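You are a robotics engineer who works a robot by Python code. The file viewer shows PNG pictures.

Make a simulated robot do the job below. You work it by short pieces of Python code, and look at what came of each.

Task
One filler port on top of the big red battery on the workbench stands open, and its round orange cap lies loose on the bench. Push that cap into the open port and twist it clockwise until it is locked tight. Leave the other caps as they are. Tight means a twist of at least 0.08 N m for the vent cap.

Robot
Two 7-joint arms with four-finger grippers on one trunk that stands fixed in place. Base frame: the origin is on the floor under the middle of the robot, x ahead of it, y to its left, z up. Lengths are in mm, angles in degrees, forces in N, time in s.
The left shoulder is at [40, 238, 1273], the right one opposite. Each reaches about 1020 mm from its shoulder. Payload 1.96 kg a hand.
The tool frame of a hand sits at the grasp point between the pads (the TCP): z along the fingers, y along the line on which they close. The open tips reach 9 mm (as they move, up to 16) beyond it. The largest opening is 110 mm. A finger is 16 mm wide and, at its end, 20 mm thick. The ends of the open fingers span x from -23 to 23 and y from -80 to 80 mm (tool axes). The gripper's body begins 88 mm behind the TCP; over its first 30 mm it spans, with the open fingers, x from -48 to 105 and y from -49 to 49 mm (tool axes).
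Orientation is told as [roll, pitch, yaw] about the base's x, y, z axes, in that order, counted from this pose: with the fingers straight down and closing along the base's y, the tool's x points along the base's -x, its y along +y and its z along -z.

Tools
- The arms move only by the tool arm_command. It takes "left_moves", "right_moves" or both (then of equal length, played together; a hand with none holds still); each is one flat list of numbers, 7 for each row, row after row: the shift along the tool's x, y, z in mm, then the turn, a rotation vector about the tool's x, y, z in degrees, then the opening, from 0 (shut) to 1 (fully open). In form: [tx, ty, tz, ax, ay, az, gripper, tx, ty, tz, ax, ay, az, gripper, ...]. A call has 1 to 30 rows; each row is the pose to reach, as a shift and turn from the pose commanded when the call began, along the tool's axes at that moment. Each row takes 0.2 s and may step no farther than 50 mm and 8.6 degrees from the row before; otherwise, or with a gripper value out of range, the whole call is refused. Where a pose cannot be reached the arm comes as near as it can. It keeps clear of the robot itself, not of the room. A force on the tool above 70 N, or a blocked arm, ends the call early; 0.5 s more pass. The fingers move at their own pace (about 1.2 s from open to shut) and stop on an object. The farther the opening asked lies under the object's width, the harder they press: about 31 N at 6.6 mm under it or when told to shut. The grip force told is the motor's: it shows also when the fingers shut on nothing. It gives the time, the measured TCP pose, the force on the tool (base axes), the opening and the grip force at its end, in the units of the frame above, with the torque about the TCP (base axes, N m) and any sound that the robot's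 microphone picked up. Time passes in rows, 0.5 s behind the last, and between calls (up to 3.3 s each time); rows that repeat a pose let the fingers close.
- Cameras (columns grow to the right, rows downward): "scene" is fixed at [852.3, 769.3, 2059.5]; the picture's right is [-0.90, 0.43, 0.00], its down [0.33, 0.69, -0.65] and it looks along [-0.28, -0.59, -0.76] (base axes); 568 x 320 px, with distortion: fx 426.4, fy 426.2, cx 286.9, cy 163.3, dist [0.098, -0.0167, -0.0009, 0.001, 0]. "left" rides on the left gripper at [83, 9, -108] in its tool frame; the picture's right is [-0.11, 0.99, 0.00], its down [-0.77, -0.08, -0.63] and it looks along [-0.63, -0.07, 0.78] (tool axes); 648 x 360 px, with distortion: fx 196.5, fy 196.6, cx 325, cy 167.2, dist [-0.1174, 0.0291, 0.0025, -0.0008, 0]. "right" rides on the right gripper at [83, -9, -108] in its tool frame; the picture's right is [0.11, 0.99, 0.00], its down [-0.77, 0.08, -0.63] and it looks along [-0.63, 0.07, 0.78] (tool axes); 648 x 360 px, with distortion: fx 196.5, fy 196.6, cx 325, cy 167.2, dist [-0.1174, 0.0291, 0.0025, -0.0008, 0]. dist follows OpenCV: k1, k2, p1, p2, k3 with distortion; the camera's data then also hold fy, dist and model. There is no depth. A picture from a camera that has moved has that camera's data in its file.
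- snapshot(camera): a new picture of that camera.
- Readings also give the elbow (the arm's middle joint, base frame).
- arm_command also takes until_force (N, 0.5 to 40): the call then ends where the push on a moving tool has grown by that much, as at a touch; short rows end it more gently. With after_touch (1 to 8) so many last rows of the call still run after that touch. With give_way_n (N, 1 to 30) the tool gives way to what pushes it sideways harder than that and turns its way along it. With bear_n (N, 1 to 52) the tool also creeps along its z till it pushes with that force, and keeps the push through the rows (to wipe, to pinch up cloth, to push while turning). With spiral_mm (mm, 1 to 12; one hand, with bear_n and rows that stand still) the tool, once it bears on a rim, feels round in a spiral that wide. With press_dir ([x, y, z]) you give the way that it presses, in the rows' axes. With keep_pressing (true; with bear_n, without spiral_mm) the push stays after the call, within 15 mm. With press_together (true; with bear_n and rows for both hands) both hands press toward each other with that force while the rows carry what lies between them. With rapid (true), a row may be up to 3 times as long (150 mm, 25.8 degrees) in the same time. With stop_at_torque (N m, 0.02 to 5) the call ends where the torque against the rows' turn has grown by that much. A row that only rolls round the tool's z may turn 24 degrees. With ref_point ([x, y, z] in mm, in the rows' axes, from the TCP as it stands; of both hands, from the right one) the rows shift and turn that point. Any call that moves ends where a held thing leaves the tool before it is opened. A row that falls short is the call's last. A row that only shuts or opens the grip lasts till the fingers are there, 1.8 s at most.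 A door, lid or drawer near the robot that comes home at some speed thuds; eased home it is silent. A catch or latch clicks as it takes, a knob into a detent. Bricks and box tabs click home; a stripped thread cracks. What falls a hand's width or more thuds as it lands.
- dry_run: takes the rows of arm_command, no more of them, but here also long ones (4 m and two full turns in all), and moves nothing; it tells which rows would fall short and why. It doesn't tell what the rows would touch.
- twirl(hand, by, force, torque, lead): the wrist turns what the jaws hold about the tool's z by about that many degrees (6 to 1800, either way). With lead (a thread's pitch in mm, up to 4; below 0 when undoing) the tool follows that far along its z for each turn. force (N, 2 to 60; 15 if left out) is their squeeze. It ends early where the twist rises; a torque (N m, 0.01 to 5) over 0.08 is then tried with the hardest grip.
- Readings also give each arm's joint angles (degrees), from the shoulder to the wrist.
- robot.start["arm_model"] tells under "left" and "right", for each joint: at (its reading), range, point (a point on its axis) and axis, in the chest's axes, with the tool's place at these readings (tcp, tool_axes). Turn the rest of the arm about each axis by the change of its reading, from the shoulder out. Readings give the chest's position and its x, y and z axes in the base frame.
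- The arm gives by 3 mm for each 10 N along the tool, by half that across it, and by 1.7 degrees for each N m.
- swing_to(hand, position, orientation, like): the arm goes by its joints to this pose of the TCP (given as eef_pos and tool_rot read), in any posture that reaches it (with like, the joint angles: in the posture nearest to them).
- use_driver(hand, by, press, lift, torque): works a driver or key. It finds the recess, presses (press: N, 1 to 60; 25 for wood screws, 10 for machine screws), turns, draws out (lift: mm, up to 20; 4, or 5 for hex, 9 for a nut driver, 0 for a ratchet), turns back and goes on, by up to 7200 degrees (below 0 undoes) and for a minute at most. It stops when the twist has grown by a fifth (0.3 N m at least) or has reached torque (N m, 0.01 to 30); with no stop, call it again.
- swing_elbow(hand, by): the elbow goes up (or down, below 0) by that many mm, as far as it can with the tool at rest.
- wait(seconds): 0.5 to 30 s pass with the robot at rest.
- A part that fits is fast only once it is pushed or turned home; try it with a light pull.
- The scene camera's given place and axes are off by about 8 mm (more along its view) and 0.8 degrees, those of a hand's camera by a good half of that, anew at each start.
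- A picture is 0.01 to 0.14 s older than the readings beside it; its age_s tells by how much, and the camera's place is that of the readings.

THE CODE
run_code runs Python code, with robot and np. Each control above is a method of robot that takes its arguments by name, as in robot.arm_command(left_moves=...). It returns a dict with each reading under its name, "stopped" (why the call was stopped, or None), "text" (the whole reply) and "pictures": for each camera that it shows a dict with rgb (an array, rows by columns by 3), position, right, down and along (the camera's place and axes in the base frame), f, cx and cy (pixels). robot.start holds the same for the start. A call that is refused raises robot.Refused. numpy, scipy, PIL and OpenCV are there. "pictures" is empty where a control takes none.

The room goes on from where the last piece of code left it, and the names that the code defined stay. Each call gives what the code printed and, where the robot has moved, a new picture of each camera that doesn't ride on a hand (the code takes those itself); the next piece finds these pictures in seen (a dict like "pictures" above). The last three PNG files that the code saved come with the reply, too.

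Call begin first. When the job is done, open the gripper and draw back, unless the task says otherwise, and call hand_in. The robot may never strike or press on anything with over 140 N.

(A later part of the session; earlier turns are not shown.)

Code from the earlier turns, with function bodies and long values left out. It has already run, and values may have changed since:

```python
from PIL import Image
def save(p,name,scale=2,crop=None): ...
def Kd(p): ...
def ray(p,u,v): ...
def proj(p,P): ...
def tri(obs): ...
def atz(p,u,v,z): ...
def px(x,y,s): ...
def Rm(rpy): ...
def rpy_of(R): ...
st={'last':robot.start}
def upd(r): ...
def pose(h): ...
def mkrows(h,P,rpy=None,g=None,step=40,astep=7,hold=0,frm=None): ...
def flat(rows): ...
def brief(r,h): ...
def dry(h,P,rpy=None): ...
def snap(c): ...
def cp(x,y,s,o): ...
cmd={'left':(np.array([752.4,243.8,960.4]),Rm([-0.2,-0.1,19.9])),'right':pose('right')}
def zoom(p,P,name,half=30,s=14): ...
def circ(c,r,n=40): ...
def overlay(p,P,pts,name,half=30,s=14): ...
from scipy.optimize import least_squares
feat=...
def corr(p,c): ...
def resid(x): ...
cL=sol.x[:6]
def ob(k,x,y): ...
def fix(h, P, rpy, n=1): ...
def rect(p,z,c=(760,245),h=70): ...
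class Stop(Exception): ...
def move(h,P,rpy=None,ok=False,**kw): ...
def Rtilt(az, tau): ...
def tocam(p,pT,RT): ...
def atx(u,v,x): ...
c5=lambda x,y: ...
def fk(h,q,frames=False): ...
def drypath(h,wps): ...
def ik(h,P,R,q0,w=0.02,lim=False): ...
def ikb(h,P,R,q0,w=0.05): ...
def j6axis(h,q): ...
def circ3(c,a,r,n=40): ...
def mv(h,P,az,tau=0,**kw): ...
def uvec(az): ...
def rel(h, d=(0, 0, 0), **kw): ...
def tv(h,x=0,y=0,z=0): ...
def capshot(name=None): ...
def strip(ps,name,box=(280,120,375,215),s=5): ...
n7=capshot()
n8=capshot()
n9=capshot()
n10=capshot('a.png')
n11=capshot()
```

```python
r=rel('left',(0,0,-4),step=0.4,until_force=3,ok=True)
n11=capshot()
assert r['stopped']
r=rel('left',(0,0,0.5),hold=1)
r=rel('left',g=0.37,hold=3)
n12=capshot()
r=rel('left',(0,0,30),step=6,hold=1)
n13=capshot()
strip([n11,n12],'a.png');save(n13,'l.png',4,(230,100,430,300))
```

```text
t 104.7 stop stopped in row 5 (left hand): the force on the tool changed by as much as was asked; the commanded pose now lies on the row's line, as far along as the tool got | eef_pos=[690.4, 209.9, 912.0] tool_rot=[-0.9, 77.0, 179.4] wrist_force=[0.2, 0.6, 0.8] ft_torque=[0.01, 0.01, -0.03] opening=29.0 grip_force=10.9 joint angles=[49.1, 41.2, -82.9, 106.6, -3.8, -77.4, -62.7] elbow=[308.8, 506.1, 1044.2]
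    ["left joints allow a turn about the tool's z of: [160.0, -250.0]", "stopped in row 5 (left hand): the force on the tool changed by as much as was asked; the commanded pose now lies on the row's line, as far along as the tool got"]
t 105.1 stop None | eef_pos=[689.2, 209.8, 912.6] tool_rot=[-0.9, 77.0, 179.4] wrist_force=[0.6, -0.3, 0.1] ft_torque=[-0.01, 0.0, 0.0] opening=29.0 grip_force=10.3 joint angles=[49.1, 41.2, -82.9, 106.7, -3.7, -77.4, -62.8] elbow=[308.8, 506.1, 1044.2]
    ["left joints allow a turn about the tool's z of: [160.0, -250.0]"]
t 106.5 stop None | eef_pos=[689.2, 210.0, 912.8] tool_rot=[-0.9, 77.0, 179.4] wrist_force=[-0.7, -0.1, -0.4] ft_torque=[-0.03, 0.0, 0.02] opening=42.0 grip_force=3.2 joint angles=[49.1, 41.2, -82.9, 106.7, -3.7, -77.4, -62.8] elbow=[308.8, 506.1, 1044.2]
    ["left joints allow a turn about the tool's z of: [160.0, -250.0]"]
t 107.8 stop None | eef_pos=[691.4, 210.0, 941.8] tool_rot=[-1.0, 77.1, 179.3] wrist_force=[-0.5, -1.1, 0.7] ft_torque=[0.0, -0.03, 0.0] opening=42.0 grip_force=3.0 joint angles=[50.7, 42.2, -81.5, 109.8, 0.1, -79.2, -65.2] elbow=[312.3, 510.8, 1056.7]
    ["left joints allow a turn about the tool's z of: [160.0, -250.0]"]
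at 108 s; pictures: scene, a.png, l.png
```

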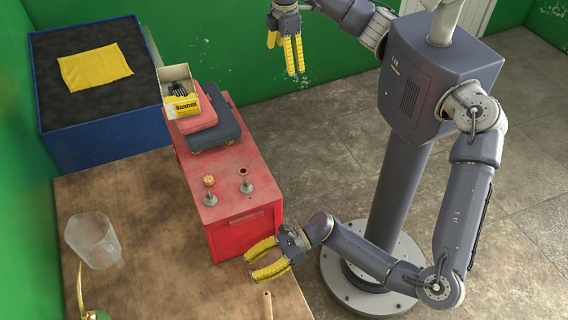

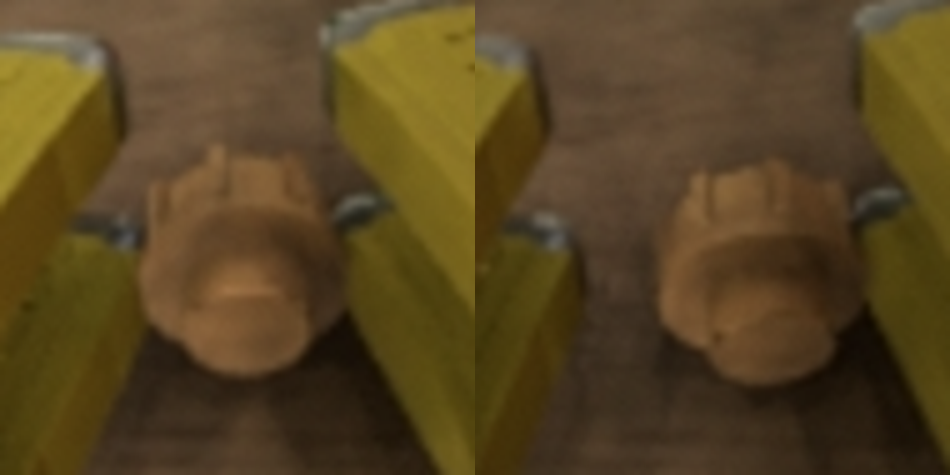

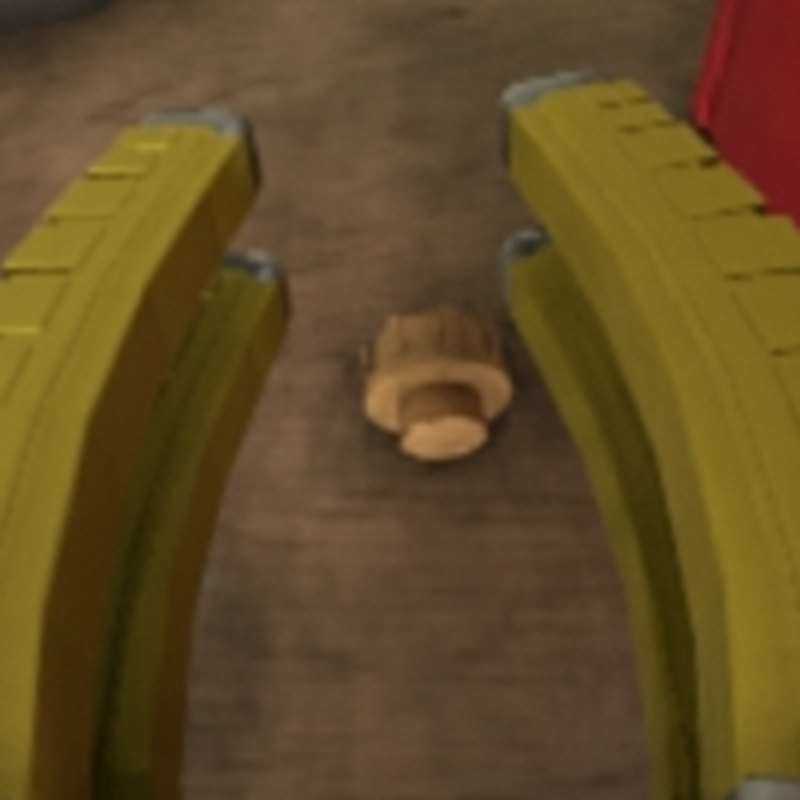

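```python
cmd['left']=pose('left')
k0=snap('left')
r=mv('left',[688,210,945],0,50,hold=2);k1=snap('left')
r=mv('left',[690,210,945],0,22,hold=2);k2=snap('left')
r=mv('left',[705,210,935],0,0,hold=2);k3=snap('left')
ks=[k0,k1,k2,k3];C=[692,205,896];tiles=[];ko=[]
for p in ks:
    u,v=proj(corr(p,cL),C)[0];o=(int(u)-30,int(v)-30);ko.append(o)
    tiles.append(np.clip(np.array(Image.fromarray(p['rgb']).crop((o[0],o[1],o[0]+60,o[1]+60)).resize((600,600),Image.LANCZOS))*1.4,0,255).astype(np.uint8))
Image.fromarray(np.vstack([np.hstack(tiles[:2]),np.hstack(tiles[2:])])).save('a.png');print(ko)
save(k1,'b.png');save(k3,'c.png')
```

```text
t 109.1 stop None | eef_pos=[685.4, 210.9, 946.5] tool_rot=[0.3, 50.1, -180.0] wrist_force=[-0.3, -0.7, -0.5] ft_torque=[-0.01, 0.02, -0.01] opening=42.0 grip_force=4.0 joint angles=[61.6, 42.8, -79.9, 111.3, 43.8, -84.6, -79.7] elbow=[347.7, 518.0, 1115.9]
    ["left joints allow a turn about the tool's z of: [140.0, -270.0]"]
t 110.6 stop None | eef_pos=[686.7, 210.6, 946.4] tool_rot=[-0.1, 21.7, 179.7] wrist_force=[0.2, -0.4, 0.4] ft_torque=[-0.01, 0.0, 0.01] opening=42.0 grip_force=3.1 joint angles=[72.8, 38.0, -81.3, 97.0, 85.6, -93.4, -92.2] elbow=[394.1, 484.0, 1166.5]
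    ["left joints allow a turn about the tool's z of: [80.0, -260.0]"]
t 111.8 stop None | eef_pos=[702.9, 210.7, 934.1] tool_rot=[0.2, -0.3, 179.8] wrist_force=[0.2, -0.3, 0.2] ft_torque=[0.0, -0.03, -0.01] opening=42.0 grip_force=3.7 joint angles=[77.1, 29.0, -83.2, 73.0, 112.7, -105.4, -103.3] elbow=[431.4, 424.2, 1187.4]
    ["left joints allow a turn about the tool's z of: [70.0, -300.0]"]
[(308, 161), (305, 133), (304, 109), (303, 111)]
at 112 s; pictures: scene, a.png, b.png, c.png
```

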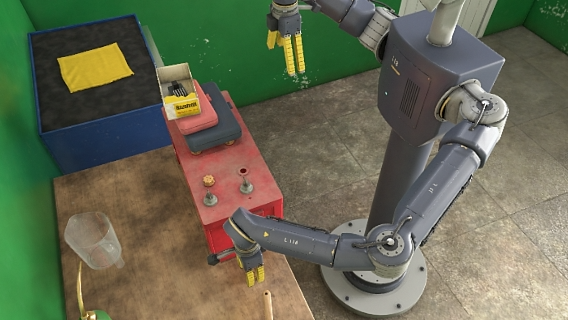

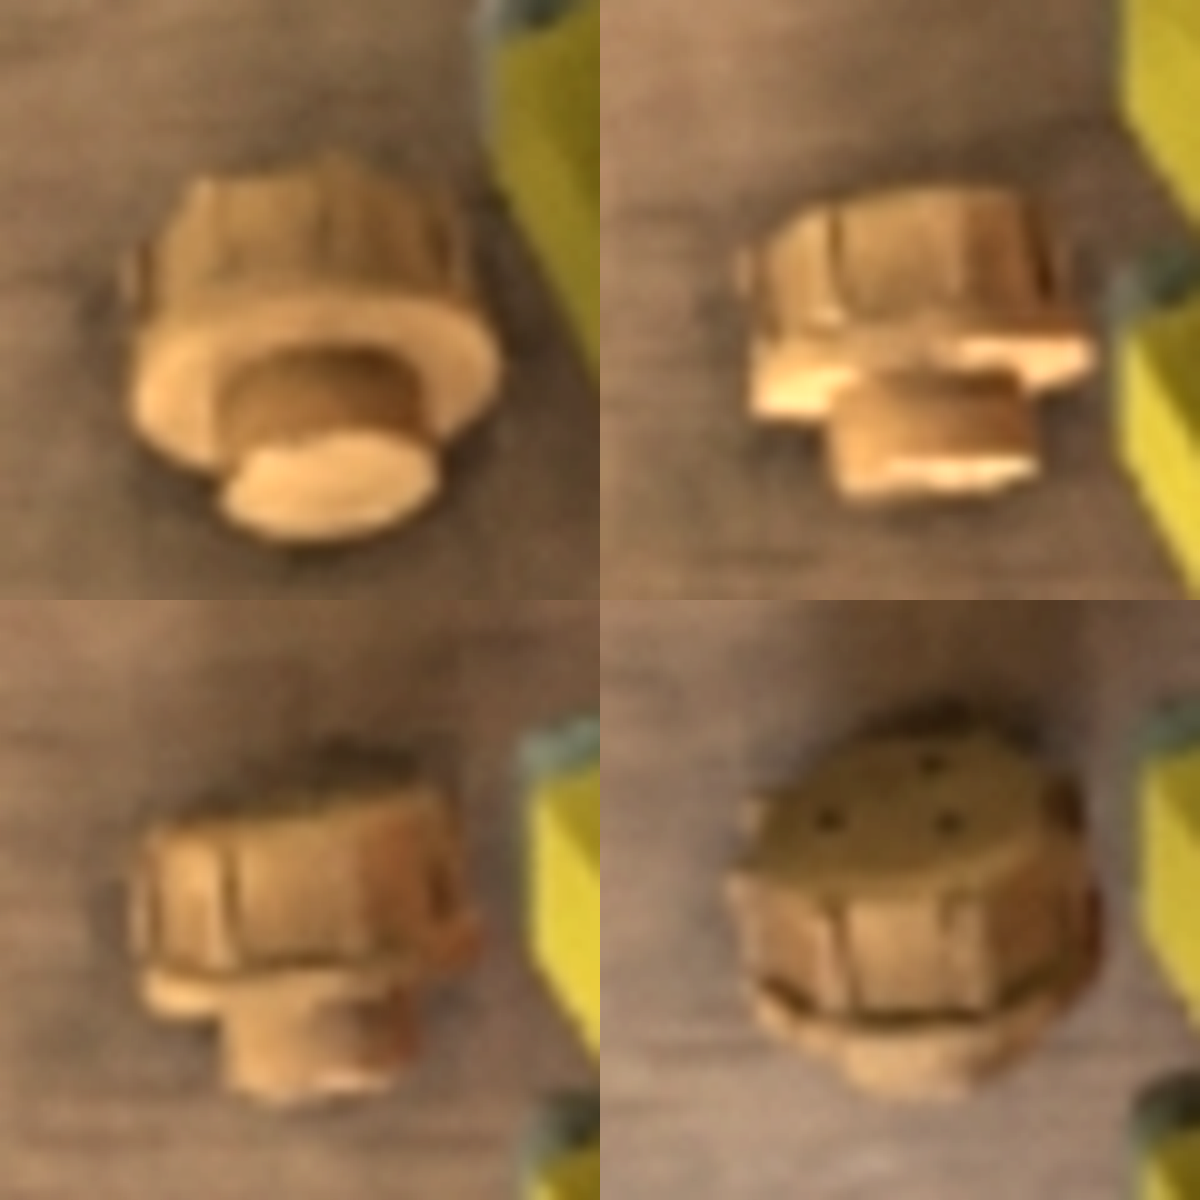

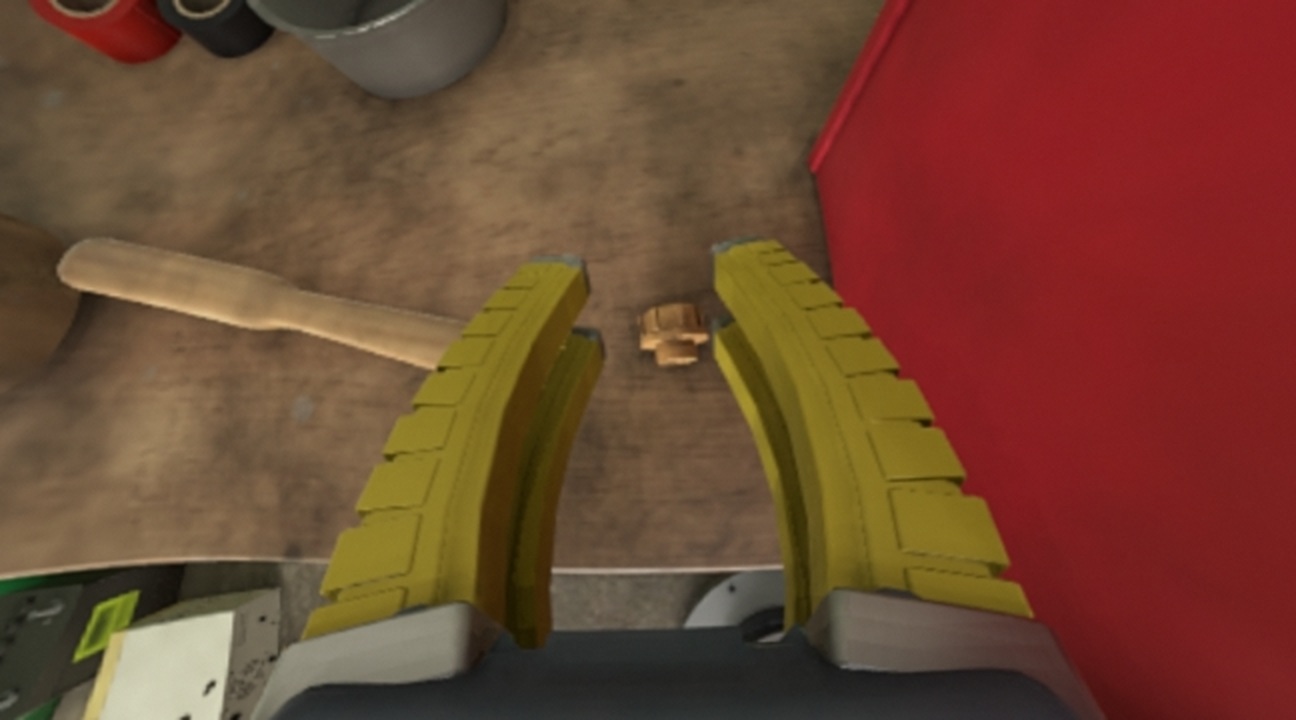

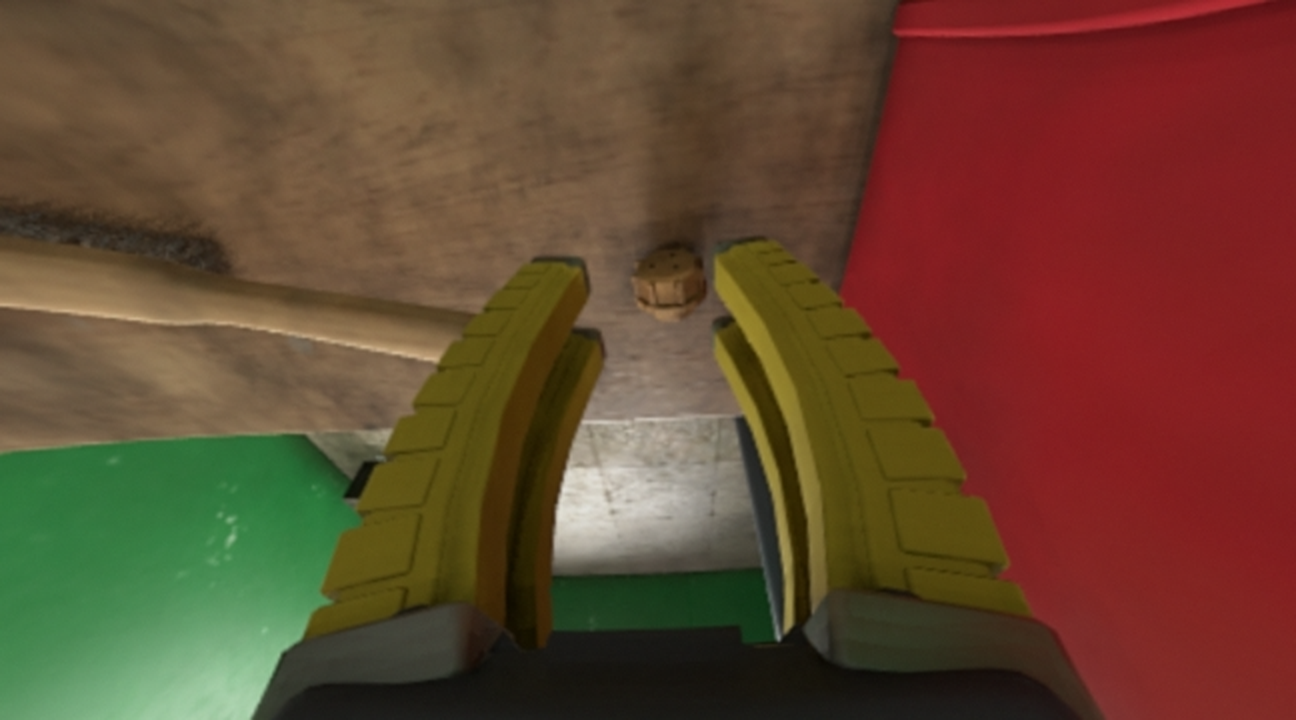

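```python
def kob(i,x,y): return (ks[i],*cp(x-600*(i%2),y-600*(i//2),10,ko[i]))
feat['stemS']=[kob(0,331,487),kob(1,940,477),kob(2,322,1070)]
feat['flS']=[kob(0,315,382),kob(1,922,378)]
feat['topS']=[kob(3,902,803),kob(2,292,820)]
feat['spot']=feat['spot'][:4]+[(k1,*px(304,409,2))]
names=list(feat)
def resid(x):
    out=[]
    for i,n in enumerate(names):
        P=x[6+3*i:9+3*i];w=0.5 if n.startswith('spot') else 1
        for p,u,v in feat[n]: out+=list(w*(proj(corr(p,x[:6]),P)[0]-[u,v])/0.7)
        if n.startswith('spot'): out.append((P[2]-880.5)/1.5)
        if n=='cap': out.append((P[2]-905.5)/1.5)
    return np.array(out+list(x[:3]/3)+list(x[3:6]/0.35))
x0=np.concatenate([cL]+[tri(feat[n])[0] for n in names])
sol=least_squares(resid,x0);cL2=sol.x[:6]
sd=np.sqrt(np.diag(np.linalg.inv(sol.jac.T@sol.jac)))
print(cL2.round(2),sd[:6].round(2),np.sqrt((sol.fun[:-6]**2).mean())*0.7)
F={}
for i,n in enumerate(names):
    F[n]=sol.x[6+3*i:9+3*i];print(n,F[n].round(1),sd[6+3*i:9+3*i].round(1),tri([(corr(p,cL2),u,v) for p,u,v in feat[n]])[1])
ax=F['topS']-F['stemS'];print(np.linalg.norm(ax),ax/np.linalg.norm(ax))
pT,RT=pose('left');camT=tocam(corr(k3,cL2),pT,RT);print(camT['position'].round(1))
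for n,(x,y,X) in dict(L_in_near=(350,268,22),L_in_far=(363,350,8),L_metal=(345,245,23),L_metal_out=(235,236,23)).items(): print(n,atx(*c5(x,y),X))
```

```text
[-1.51  1.58  4.8   0.06  0.28 -0.03] [0.52 0.96 1.07 0.13 0.1  0.11] 0.44561558617241326
port [ 627.2   -3.1 1110.2] [0.3 0.3 1.6] [0.6, 0.6, 0.6, 0.7, 0.9, 0.4, 0.4]
cap [758.1 245.3 905.2] [0.7 0.5 1.3] [0.2, 1.0, 0.8, 0.3]
plus [ 645.7   94.6 1109.6] [0.4 0.4 1.4] [1.1, 0.7, 0.5, 0.6, 0.6]
brush [687.2 287.9 919.5] [0.6 0.9 2.2] [0.6, 0.9, 0.6, 0.1, 2.2, 1.0, 1.4, 1.3]
spot [670.2 415.4 880.6] [0.8 1.7 1.2] [1.5, 1.4, 1.5, 0.3, 1.5]
spot2 [665.3 284.5 880.6] [0.8 1.1 1.5] [0.6, 0.7, 0.9]
stemS [678.4 204.4 894.1] [1.  0.5 1.4] [0.2, 1.0, 1.1]
flS [687.6 204.6 895.2] [1.3 0.6 2.6] [0.3, 0.3]
topS [701.7 205.6 892.2] [1.  0.5 2.2] [0.6, 0.6]
23.39014830813384 [ 0.9951568   0.0520581  -0.08338406]
[  78.9    6.4 -106.2]
L_in_near [22.  -8.3 -0.8]
L_in_far [ 8.  -8.9  2.3]
L_metal [23.  -9.   3.4]
L_metal_out [ 23.  -23.9   9.2]
at 112 s; pictures: none, as the robot has not moved
```

```python
cL=cL2.copy();port=F['port'].copy()
def goto(h,P,az,tau=0,**kw):
    # correct from the measured pose
    cmd[h]=pose(h);return mv(h,P,az,tau,**kw)
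r=goto('left',[708.7,206,915],3,g=0.42,hold=2)
j1=capshot()
pT,RT=pose('left')
def capmodel(top,a):
    a=np.array(a,float)/np.linalg.norm(a)   # a: from stem to top
    return [circ3(top,a,12),circ3(top-15.5*a,a,15.5),circ3(top-24.5*a,a,8)]
overlay(j1,F['flS'],capmodel(F['topS']+[0,0,1],ax),'a.png',half=50,s=9)
```

```text
t 112.6 stop None | eef_pos=[710.1, 205.0, 915.9] tool_rot=[0.0, 0.3, -177.0] wrist_force=[0.0, 0.9, 0.4] ft_torque=[0.03, 0.04, -0.02] opening=46.7 grip_force=3.2 joint angles=[75.7, 27.6, -83.4, 70.9, 110.2, -103.4, -101.6] elbow=[434.2, 414.8, 1172.5]
    ["left joints allow a turn about the tool's z of: [70.0, -300.0]"]
a.png [276 117]
at 113 s; pictures: scene, a.png
```

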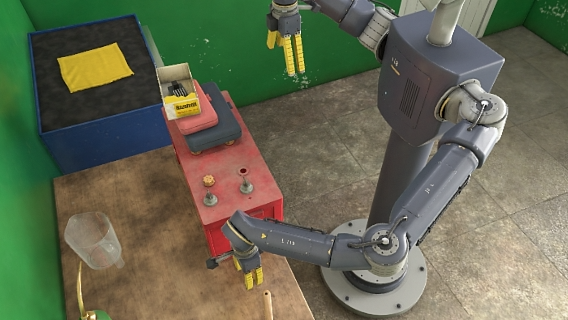

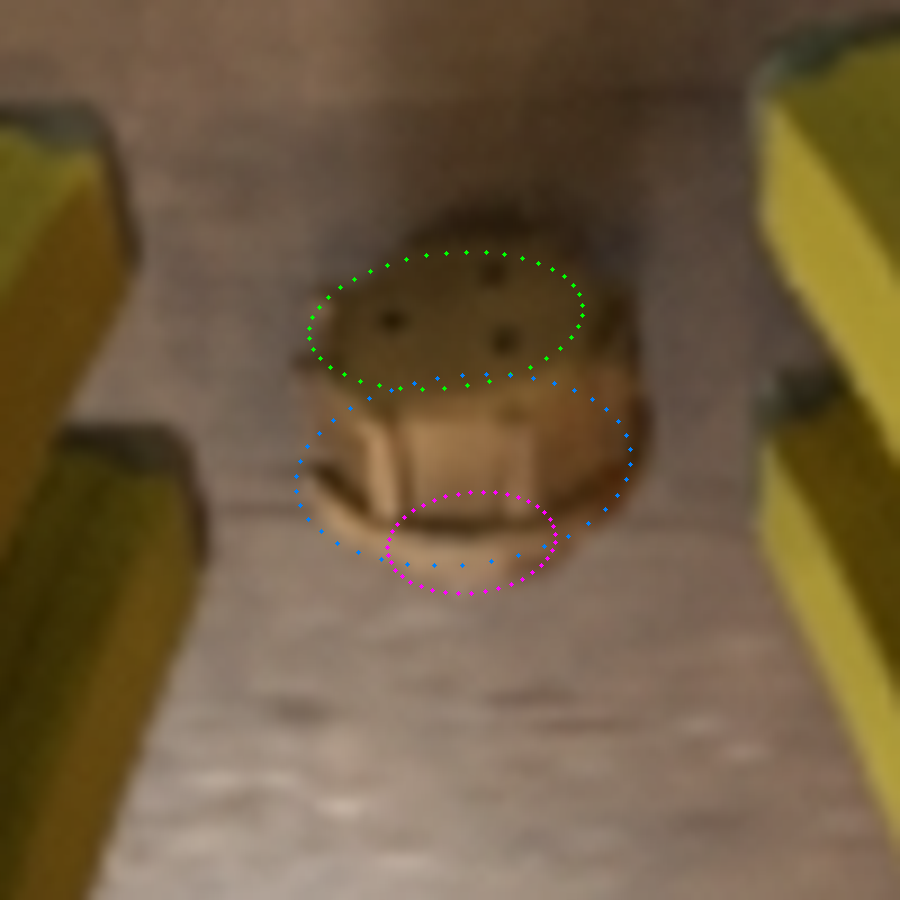

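```python
r=rel('left',(-1,-0.3,-12),step=6)
r=rel('left',(0,0,-12),step=0.8,until_force=3,ok=True)
r=rel('left',(0,0,0.6),hold=2)
j2=capshot()
pT,RT=pose('left')
ptsT=[np.array([[x,y,3] for x in (-23,-15,-7,7,15,23) for y in (-23.4,23.4)])@RT.T+pT]
overlay(j2,F['flS'],capmodel(F['topS']+[0.5,-1.4,1],ax)+ptsT,'a.png',half=50,s=9)
```

```text
t 113.5 stop None | eef_pos=[708.2, 206.0, 905.2] tool_rot=[0.0, 0.3, -177.0] wrist_force=[0.3, -0.1, -0.1] ft_torque=[-0.02, 0.01, 0.03] opening=46.7 grip_force=3.4 joint angles=[74.7, 27.5, -83.2, 70.5, 109.1, -102.4, -102.2] elbow=[434.4, 414.0, 1168.2]
    ["left joints allow a turn about the tool's z of: [70.0, -300.0]"]
t 116.9 stop stopped in row 14 (left hand): the force on the tool changed by as much as was asked; the commanded pose now lies on the row's line, as far along as the tool got | eef_pos=[708.4, 206.1, 896.6] tool_rot=[0.0, 0.3, -177.0] wrist_force=[-0.6, -0.3, 1.2] ft_torque=[-0.01, 0.02, 0.01] opening=46.7 grip_force=3.5 joint angles=[73.9, 27.3, -83.1, 69.9, 108.1, -101.7, -103.0] elbow=[432.0, 410.8, 1161.8]
    ["left joints allow a turn about the tool's z of: [70.0, -300.0]", "stopped in row 14 (left hand): the force on the tool changed by as much as was asked; the commanded pose now lies on the row's line, as far along as the tool got"]
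t 117.5 stop None | eef_pos=[708.4, 206.2, 896.7] tool_rot=[0.0, 0.3, -177.0] wrist_force=[0.3, 0.2, 1.2] ft_torque=[-0.03, -0.02, -0.03] opening=46.7 grip_force=3.8 joint angles=[73.9, 27.3, -83.1, 69.9, 108.1, -101.6, -103.0] elbow=[432.0, 410.8, 1161.8]
    ["left joints allow a turn about the tool's z of: [70.0, -300.0]"]
a.png [279 133]
at 118 s; pictures: scene, a.png
```

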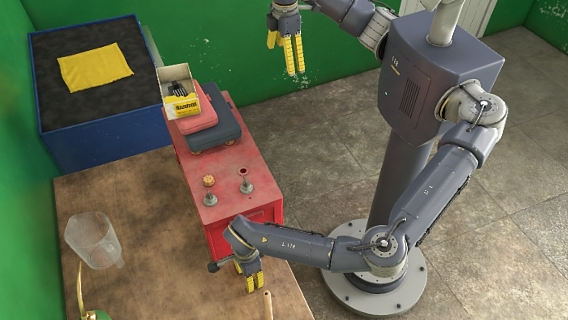

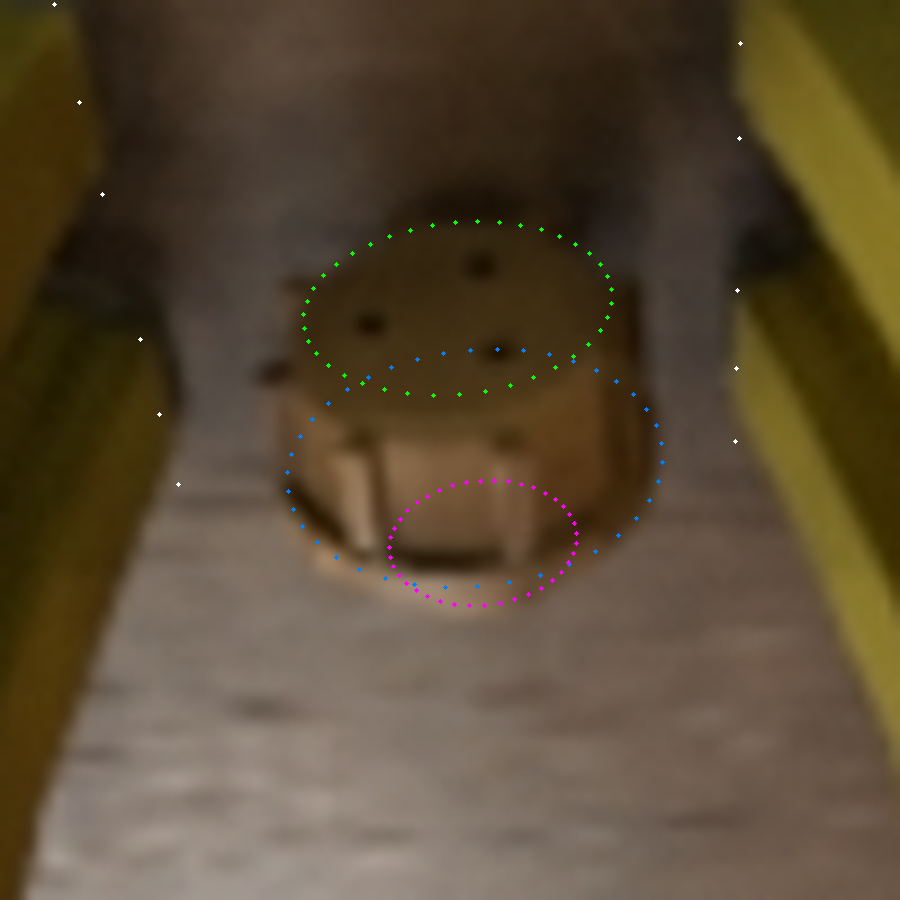

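```python
r=rel('left',(0,-0.5,0.7),hold=1)
r=rel('left',g=0.31,hold=1)
r=rel('left',g=0.225,hold=3)
j3=capshot()
r=rel('left',(0,0,8),step=4,hold=2)
r=upd(robot.wait(seconds=1.5));brief(r,'left')
j4=capshot()
for p in (j2,j3,j4): p['rgb']=np.clip(p['rgb']*1.6,0,255).astype(np.uint8)
strip([j2,j3,j4],'a.png',box=(285,135,370,220),s=6)
```

```text
t 118.1 stop None | eef_pos=[708.6, 204.9, 897.4] tool_rot=[0.0, 0.4, -177.0] wrist_force=[-0.2, 0.2, -0.4] ft_torque=[-0.01, -0.01, 0.0] opening=46.7 grip_force=3.0 joint angles=[74.0, 27.3, -83.1, 70.1, 108.2, -101.8, -102.7] elbow=[433.5, 412.2, 1164.0]
    ["left joints allow a turn about the tool's z of: [70.0, -300.0]"]
t 119.1 stop None | eef_pos=[709.0, 204.7, 897.4] tool_rot=[0.0, 0.4, -177.0] wrist_force=[-0.3, 0.3, 0.6] ft_torque=[-0.02, -0.01, 0.01] opening=35.1 grip_force=3.8 joint angles=[74.0, 27.3, -83.1, 70.0, 108.2, -101.8, -102.7] elbow=[433.5, 412.2, 1164.0]
    ["left joints allow a turn about the tool's z of: [70.0, -300.0]"]
t 120.5 stop None | eef_pos=[709.0, 204.7, 897.7] tool_rot=[0.1, 0.3, -176.9] wrist_force=[0.1, -0.4, 1.6] ft_torque=[-0.04, 0.02, -0.03] opening=28.7 grip_force=12.9 joint angles=[74.0, 27.3, -83.1, 70.0, 108.2, -101.8, -102.7] elbow=[434.5, 414.9, 1166.1]
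    ["left joints allow a turn about the tool's z of: [70.0, -300.0]"]
t 121.4 stop None | eef_pos=[707.8, 205.0, 906.1] tool_rot=[0.1, 0.3, -176.9] wrist_force=[-0.2, 0.2, 0.3] ft_torque=[-0.01, -0.01, 0.01] opening=28.7 grip_force=13.1 joint angles=[74.7, 27.5, -83.1, 70.5, 109.0, -102.6, -102.1] elbow=[432.7, 413.9, 1171.3]
    ["left joints allow a turn about the tool's z of: [70.0, -300.0]"]
t 122.9 stop None | eef_pos=[707.8, 204.9, 906.2] tool_rot=[0.0, 0.5, -176.9] wrist_force=[-0.7, -0.5, 0.4] ft_torque=[-0.02, -0.02, 0.03] opening=28.7 grip_force=12.6 joint angles=[74.7, 27.5, -83.1, 70.5, 109.0, -102.5, -102.1] elbow=[432.7, 413.9, 1171.3]
at 123 s; pictures: scene, a.png
```

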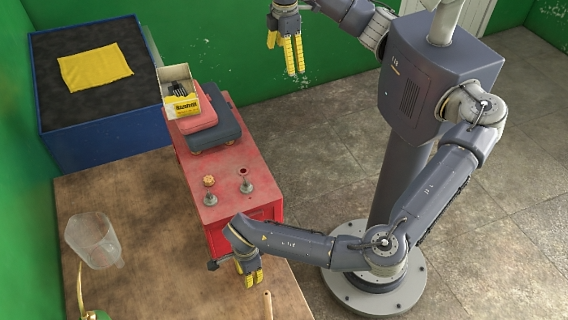

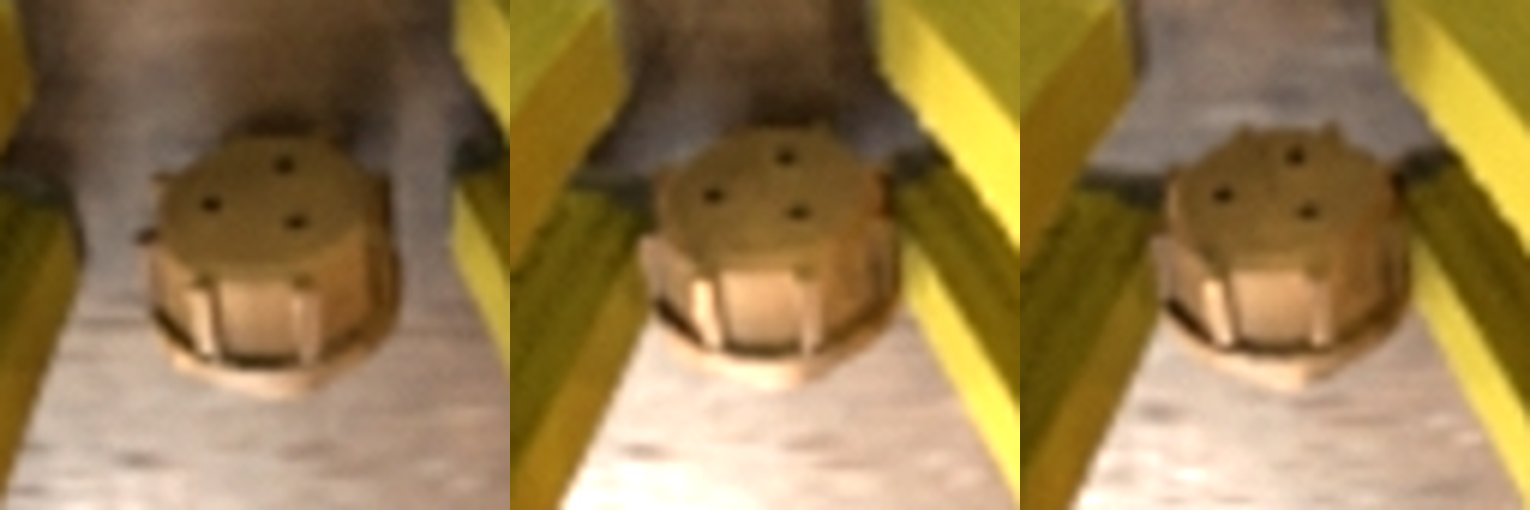

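```python
r=mv('left',[680,212,918],0,20,astep=3,step=8)
r=mv('left',[660,213,924],0,60,astep=3,step=8)
j5=capshot()
r=mv('left',[658,213,926],0,92,astep=3,step=8,hold=2)
j6=capshot()
strip([j5,j6],'a.png',box=(285,135,370,220),s=7);save(j6,'l.png')
save(snap('scene'),'s.png',8,(220,210,340,320))
```

```text
t 124.8 stop None | eef_pos=[680.5, 212.4, 918.4] tool_rot=[-0.1, 19.9, -179.9] wrist_force=[-0.8, 0.6, -0.5] ft_torque=[-0.03, -0.01, -0.01] opening=28.7 grip_force=13.6 joint angles=[70.9, 37.7, -82.2, 95.8, 84.9, -92.1, -92.8] elbow=[390.1, 482.0, 1156.0]
    ["left joints allow a turn about the tool's z of: [80.0, -260.0]"]
t 127.9 stop None | eef_pos=[659.4, 212.3, 923.6] tool_rot=[-0.1, 59.8, -179.9] wrist_force=[-0.4, 0.9, 0.1] ft_torque=[0.0, -0.01, -0.02] opening=28.7 grip_force=13.0 joint angles=[54.6, 44.2, -81.4, 115.2, 24.9, -84.1, -72.0] elbow=[318.8, 521.6, 1078.1]
    ["left joints allow a turn about the tool's z of: [150.0, -240.0]"]
t 130.5 stop None | eef_pos=[658.3, 212.3, 925.6] tool_rot=[178.3, 87.8, -1.5] wrist_force=[-0.2, 0.9, 0.1] ft_torque=[0.02, -0.01, -0.02] opening=28.7 grip_force=13.0 joint angles=[42.6, 41.5, -82.8, 106.6, -25.4, -81.7, -51.7] elbow=[280.5, 505.9, 1015.6]
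    ["left joints allow a turn about the tool's z of: [170.0, -360.0]"]
at 131 s; pictures: scene, a.png, l.png, s.png
```

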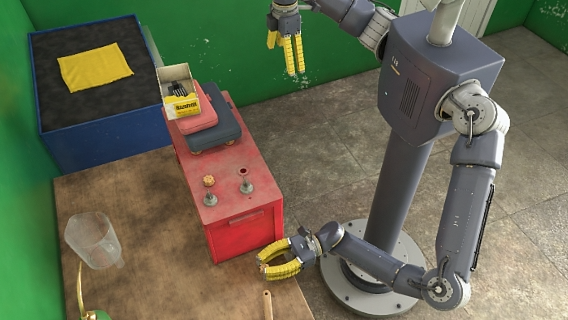

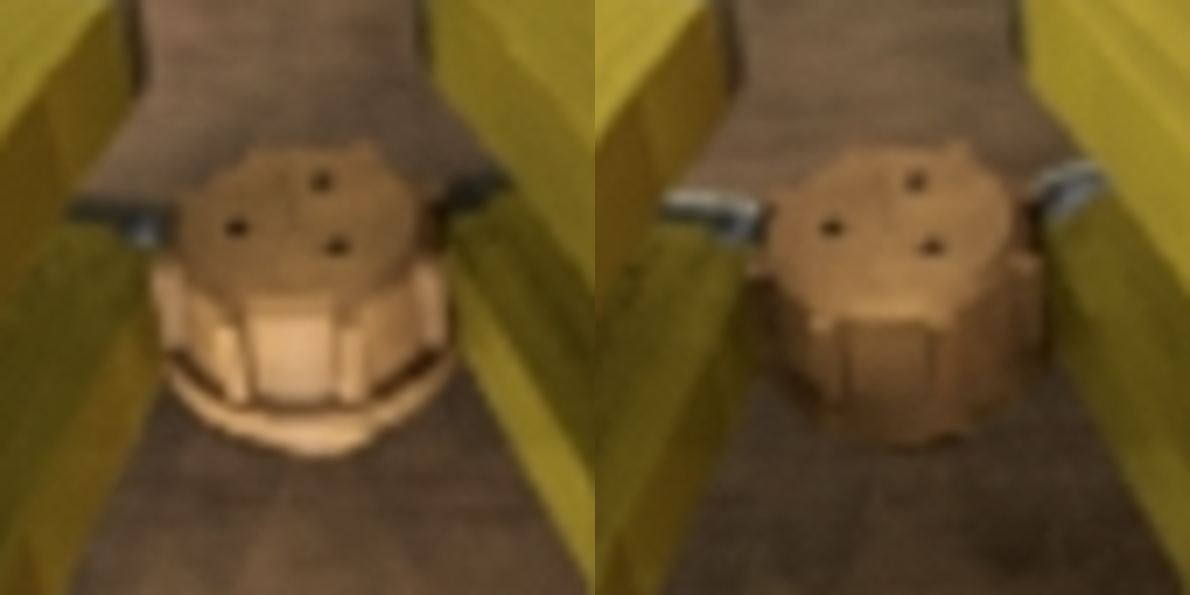

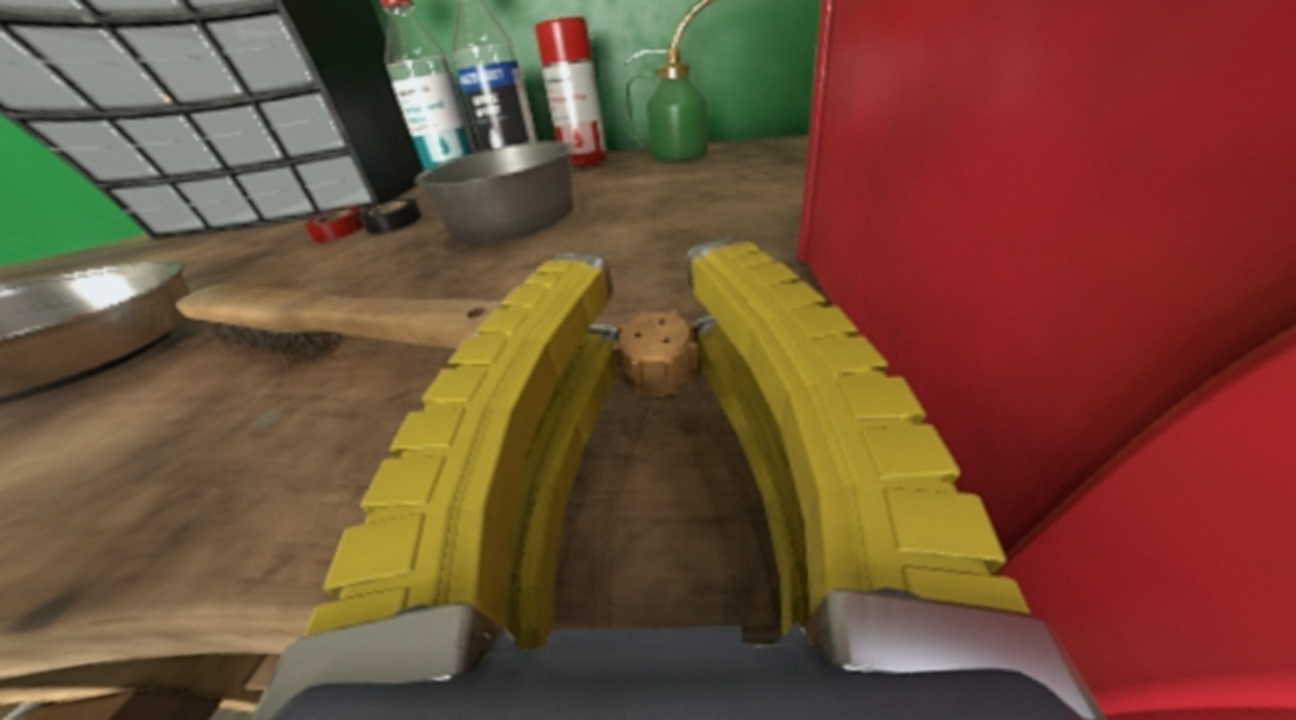

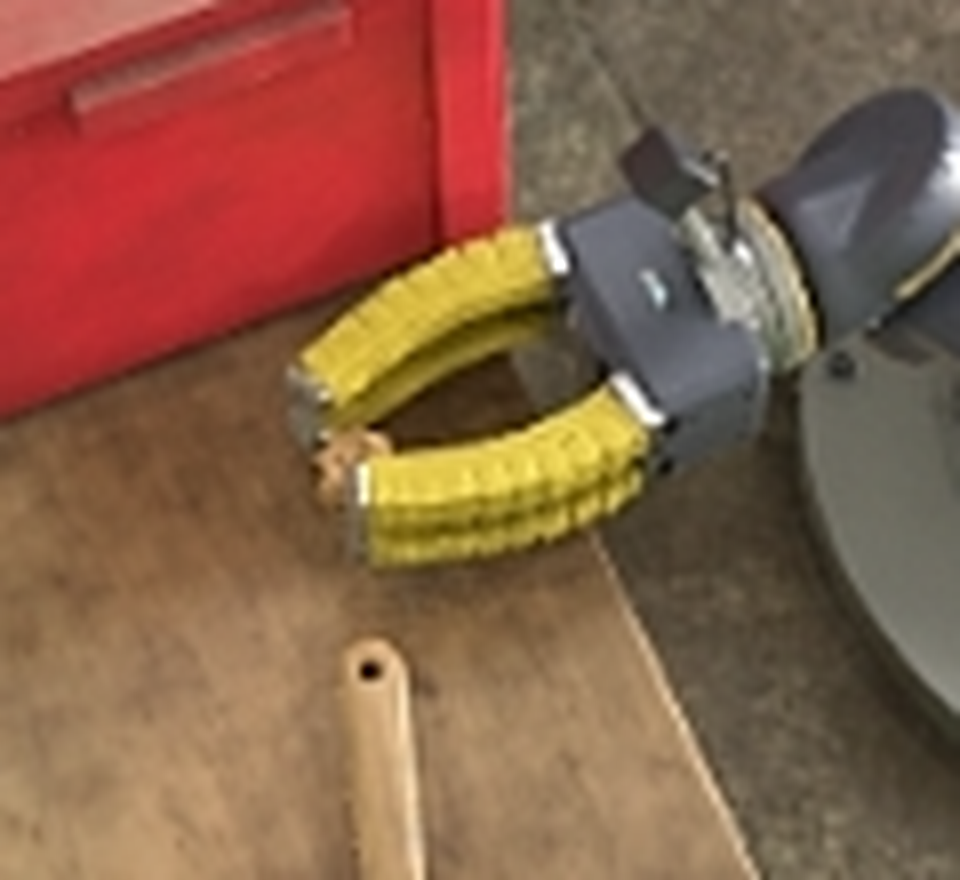

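```python
r=rel('left',(0,0,-8),step=4)
r=rel('left',(0,0,-12),step=0.5,until_force=2.5,ok=True)
j7=capshot()
pT,RT=pose('left')
u,v=cp((832+916+932)/3-595,(228+181+246)/3,7,(285,135))
top=atz(j7,u,v,905.3);print(top,(RT.T@(top-pT)).round(1))
j7b=dict(j7);j7b['rgb']=np.clip(j7['rgb']*1.5,0,255).astype(np.uint8)
overlay(j7b,top-[0,0,8],capmodel(top,[0,0,1]),'a.png',half=35,s=12)
```

```text
t 131.4 stop None | eef_pos=[656.3, 213.0, 917.2] tool_rot=[178.6, 87.9, -1.2] wrist_force=[-0.4, 0.1, -0.3] ft_torque=[0.01, 0.04, 0.02] opening=28.7 grip_force=13.3 joint angles=[42.9, 41.2, -84.1, 105.5, -25.8, -82.1, -50.1] elbow=[283.5, 505.3, 1015.4]
    ["left joints allow a turn about the tool's z of: [170.0, -360.0]"]
t 136.5 stop stopped in row 23 (left hand): the force on the tool changed by as much as was asked; the commanded pose now lies on the row's line, as far along as the tool got | eef_pos=[659.1, 212.8, 907.7] tool_rot=[179.1, 87.9, -0.6] wrist_force=[-0.2, -0.9, 0.5] ft_torque=[0.01, 0.01, 0.0] opening=28.7 grip_force=13.5 joint angles=[42.3, 40.8, -84.2, 104.1, -26.9, -81.7, -49.3] elbow=[282.8, 501.9, 1010.0]
    ["left joints allow a turn about the tool's z of: [170.0, -360.0]", "stopped in row 23 (left hand): the force on the tool changed by as much as was asked; the commanded pose now lies on the row's line, as far along as the tool got"]
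[655.9 212.8 905.3] [-2.3 -0.  -3.3]
a.png [293 140]
at 136 s; pictures: scene, a.png
```

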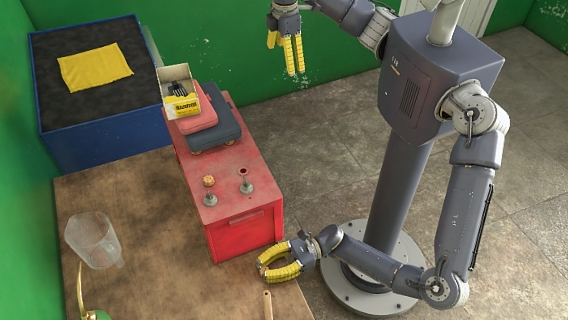

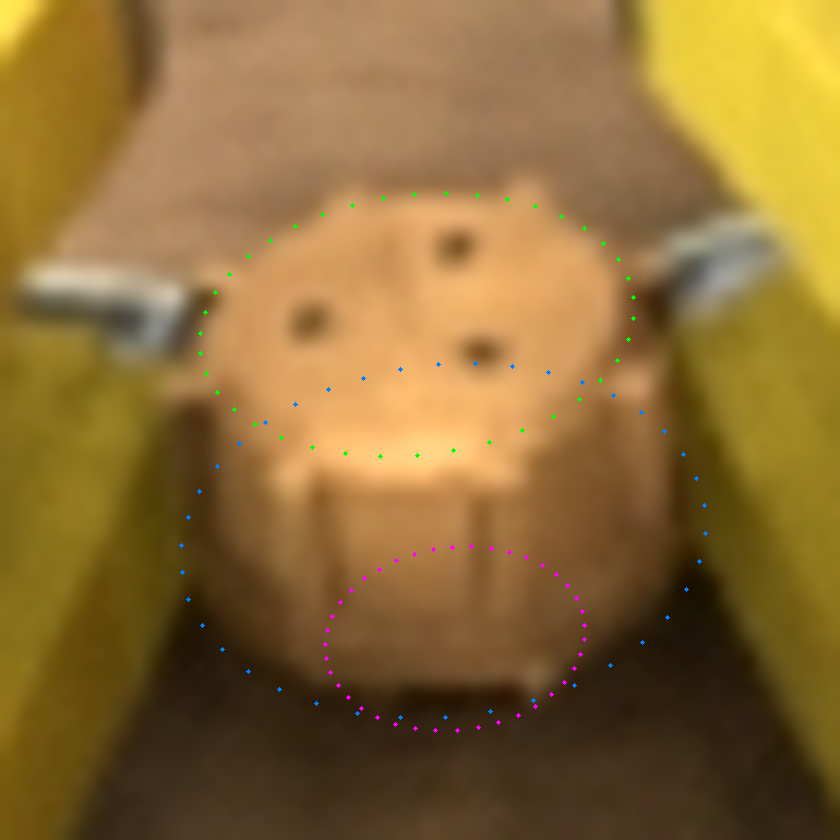

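```python
def br(p,k=1.6): q=dict(p);q['rgb']=np.clip(p['rgb']*k,0,255).astype(np.uint8);return q
strip([j4,br(j6),br(j7)],'a.png',box=(298,145,358,210),s=9)
print(st['last']['text'])
save(snap('scene'),'s.png',12,(245,235,315,300))
```

```text
t: 136.5
left_eef_pos: [659.1, 212.8, 907.7]
left_tool_rot: [179.1, 87.9, -0.6]
left_wrist_force: [-0.2, -0.9, 0.5]
left_ft_torque: [0.01, 0.01, 0.0]
left_opening: 28.7
left_grip_force: 13.5
left_joint angles: [42.3, 40.8, -84.2, 104.1, -26.9, -81.7, -49.3]
left_elbow: [282.8, 501.9, 1010.0]
right_eef_pos: [417.0, -160.5, 1335.8]
right_tool_rot: [0.0, -0.1, -0.1]
right_wrist_force: [0.1, -0.3, -0.3]
right_ft_torque: [0.02, -0.02, -0.03]
right_opening: 110.1
right_grip_force: 0.1
right_joint angles: [122.1, 38.4, -82.6, 115.6, -100.4, 128.1, -142.8]
right_elbow: [346.8, -488.4, 1471.1]
left joints allow a turn about the tool's z of: [170.0, -360.0]
chest position: [-0.2, -0.5, 1273.2]
chest axes: [[1.0, 0.0, 0.0], [0.0, 1.0, 0.0], [0.0, 0.0, 1.0]]
stopped in row 23 (left hand): the force on the tool changed by as much as was asked; the commanded pose now lies on the row's line, as far along as the tool got
at 136 s; pictures: a.png, s.png
```

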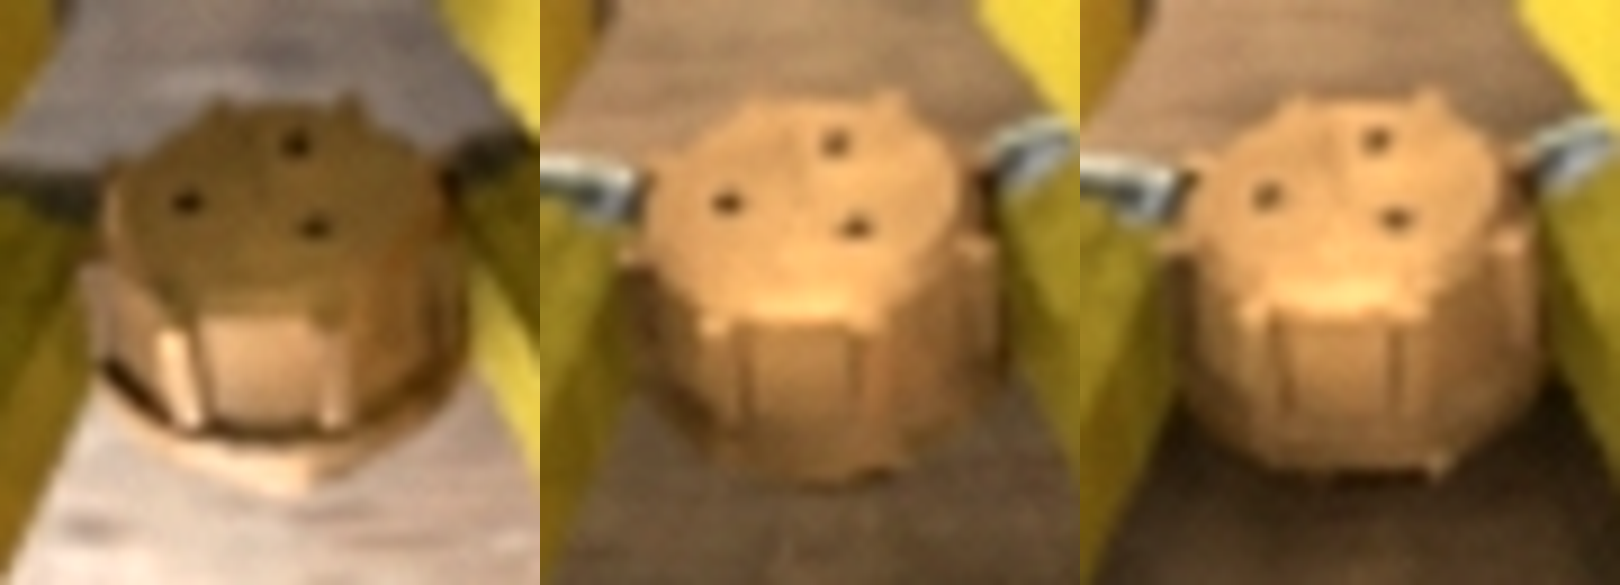

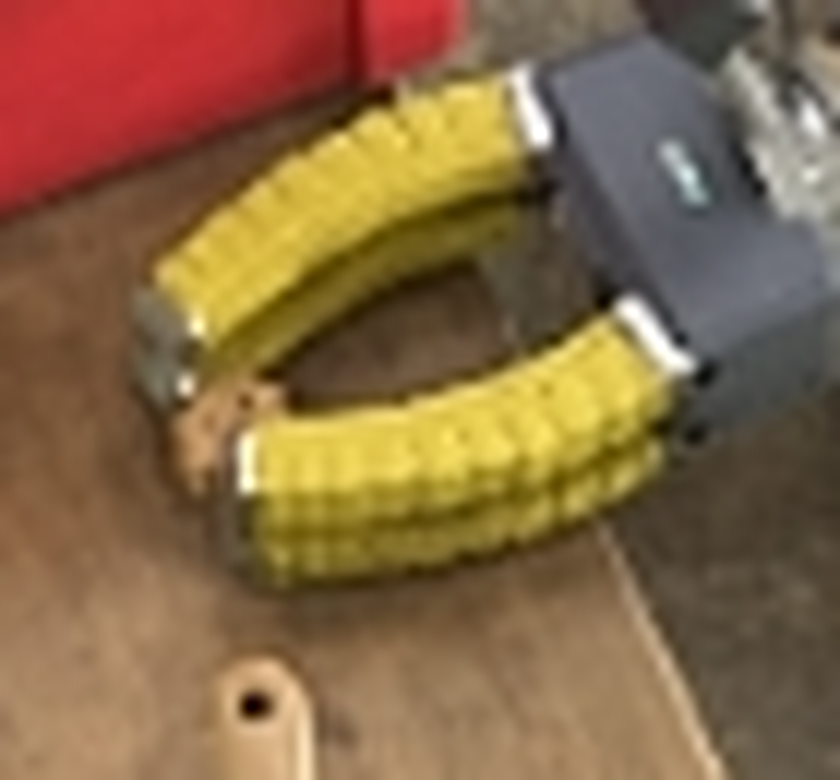

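```python
r=rel('left',(0,0,0.4),hold=1)
r=rel('left',g=0.40,hold=3)
j8=capshot()
r=rel('left',(0,0,45),step=5,hold=1)
j9=capshot()
strip([br(j8),br(j9)],'a.png',box=(275,130,385,250),s=6)
```

```text
t 136.9 stop None | eef_pos=[659.0, 212.8, 907.7] tool_rot=[178.9, 87.8, -0.8] wrist_force=[0.0, 0.2, 0.0] ft_torque=[-0.01, 0.0, 0.0] opening=28.7 grip_force=13.4 joint angles=[42.3, 40.8, -84.2, 104.1, -26.9, -81.7, -49.3] elbow=[282.8, 501.9, 1010.0]
    ["left joints allow a turn about the tool's z of: [170.0, -360.0]"]
t 138.3 stop None | eef_pos=[659.0, 212.8, 907.7] tool_rot=[178.9, 87.8, -0.8] wrist_force=[-0.9, 0.2, 1.2] ft_torque=[-0.02, -0.01, 0.0] opening=45.3 grip_force=3.7 joint angles=[42.3, 40.8, -84.2, 104.1, -26.9, -81.7, -49.3] elbow=[282.8, 501.9, 1010.0]
    ["left joints allow a turn about the tool's z of: [170.0, -360.0]"]
t 140.4 stop None | eef_pos=[658.5, 213.0, 953.2] tool_rot=[179.9, 88.0, 0.2] wrist_force=[0.0, 0.0, -0.2] ft_torque=[-0.01, -0.01, 0.02] opening=45.3 grip_force=3.3 joint angles=[44.2, 42.6, -82.0, 110.2, -21.9, -82.7, -54.5] elbow=[284.0, 516.1, 1026.1]
    ["left joints allow a turn about the tool's z of: [170.0, -330.0]"]
at 140 s; pictures: scene, a.png
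```

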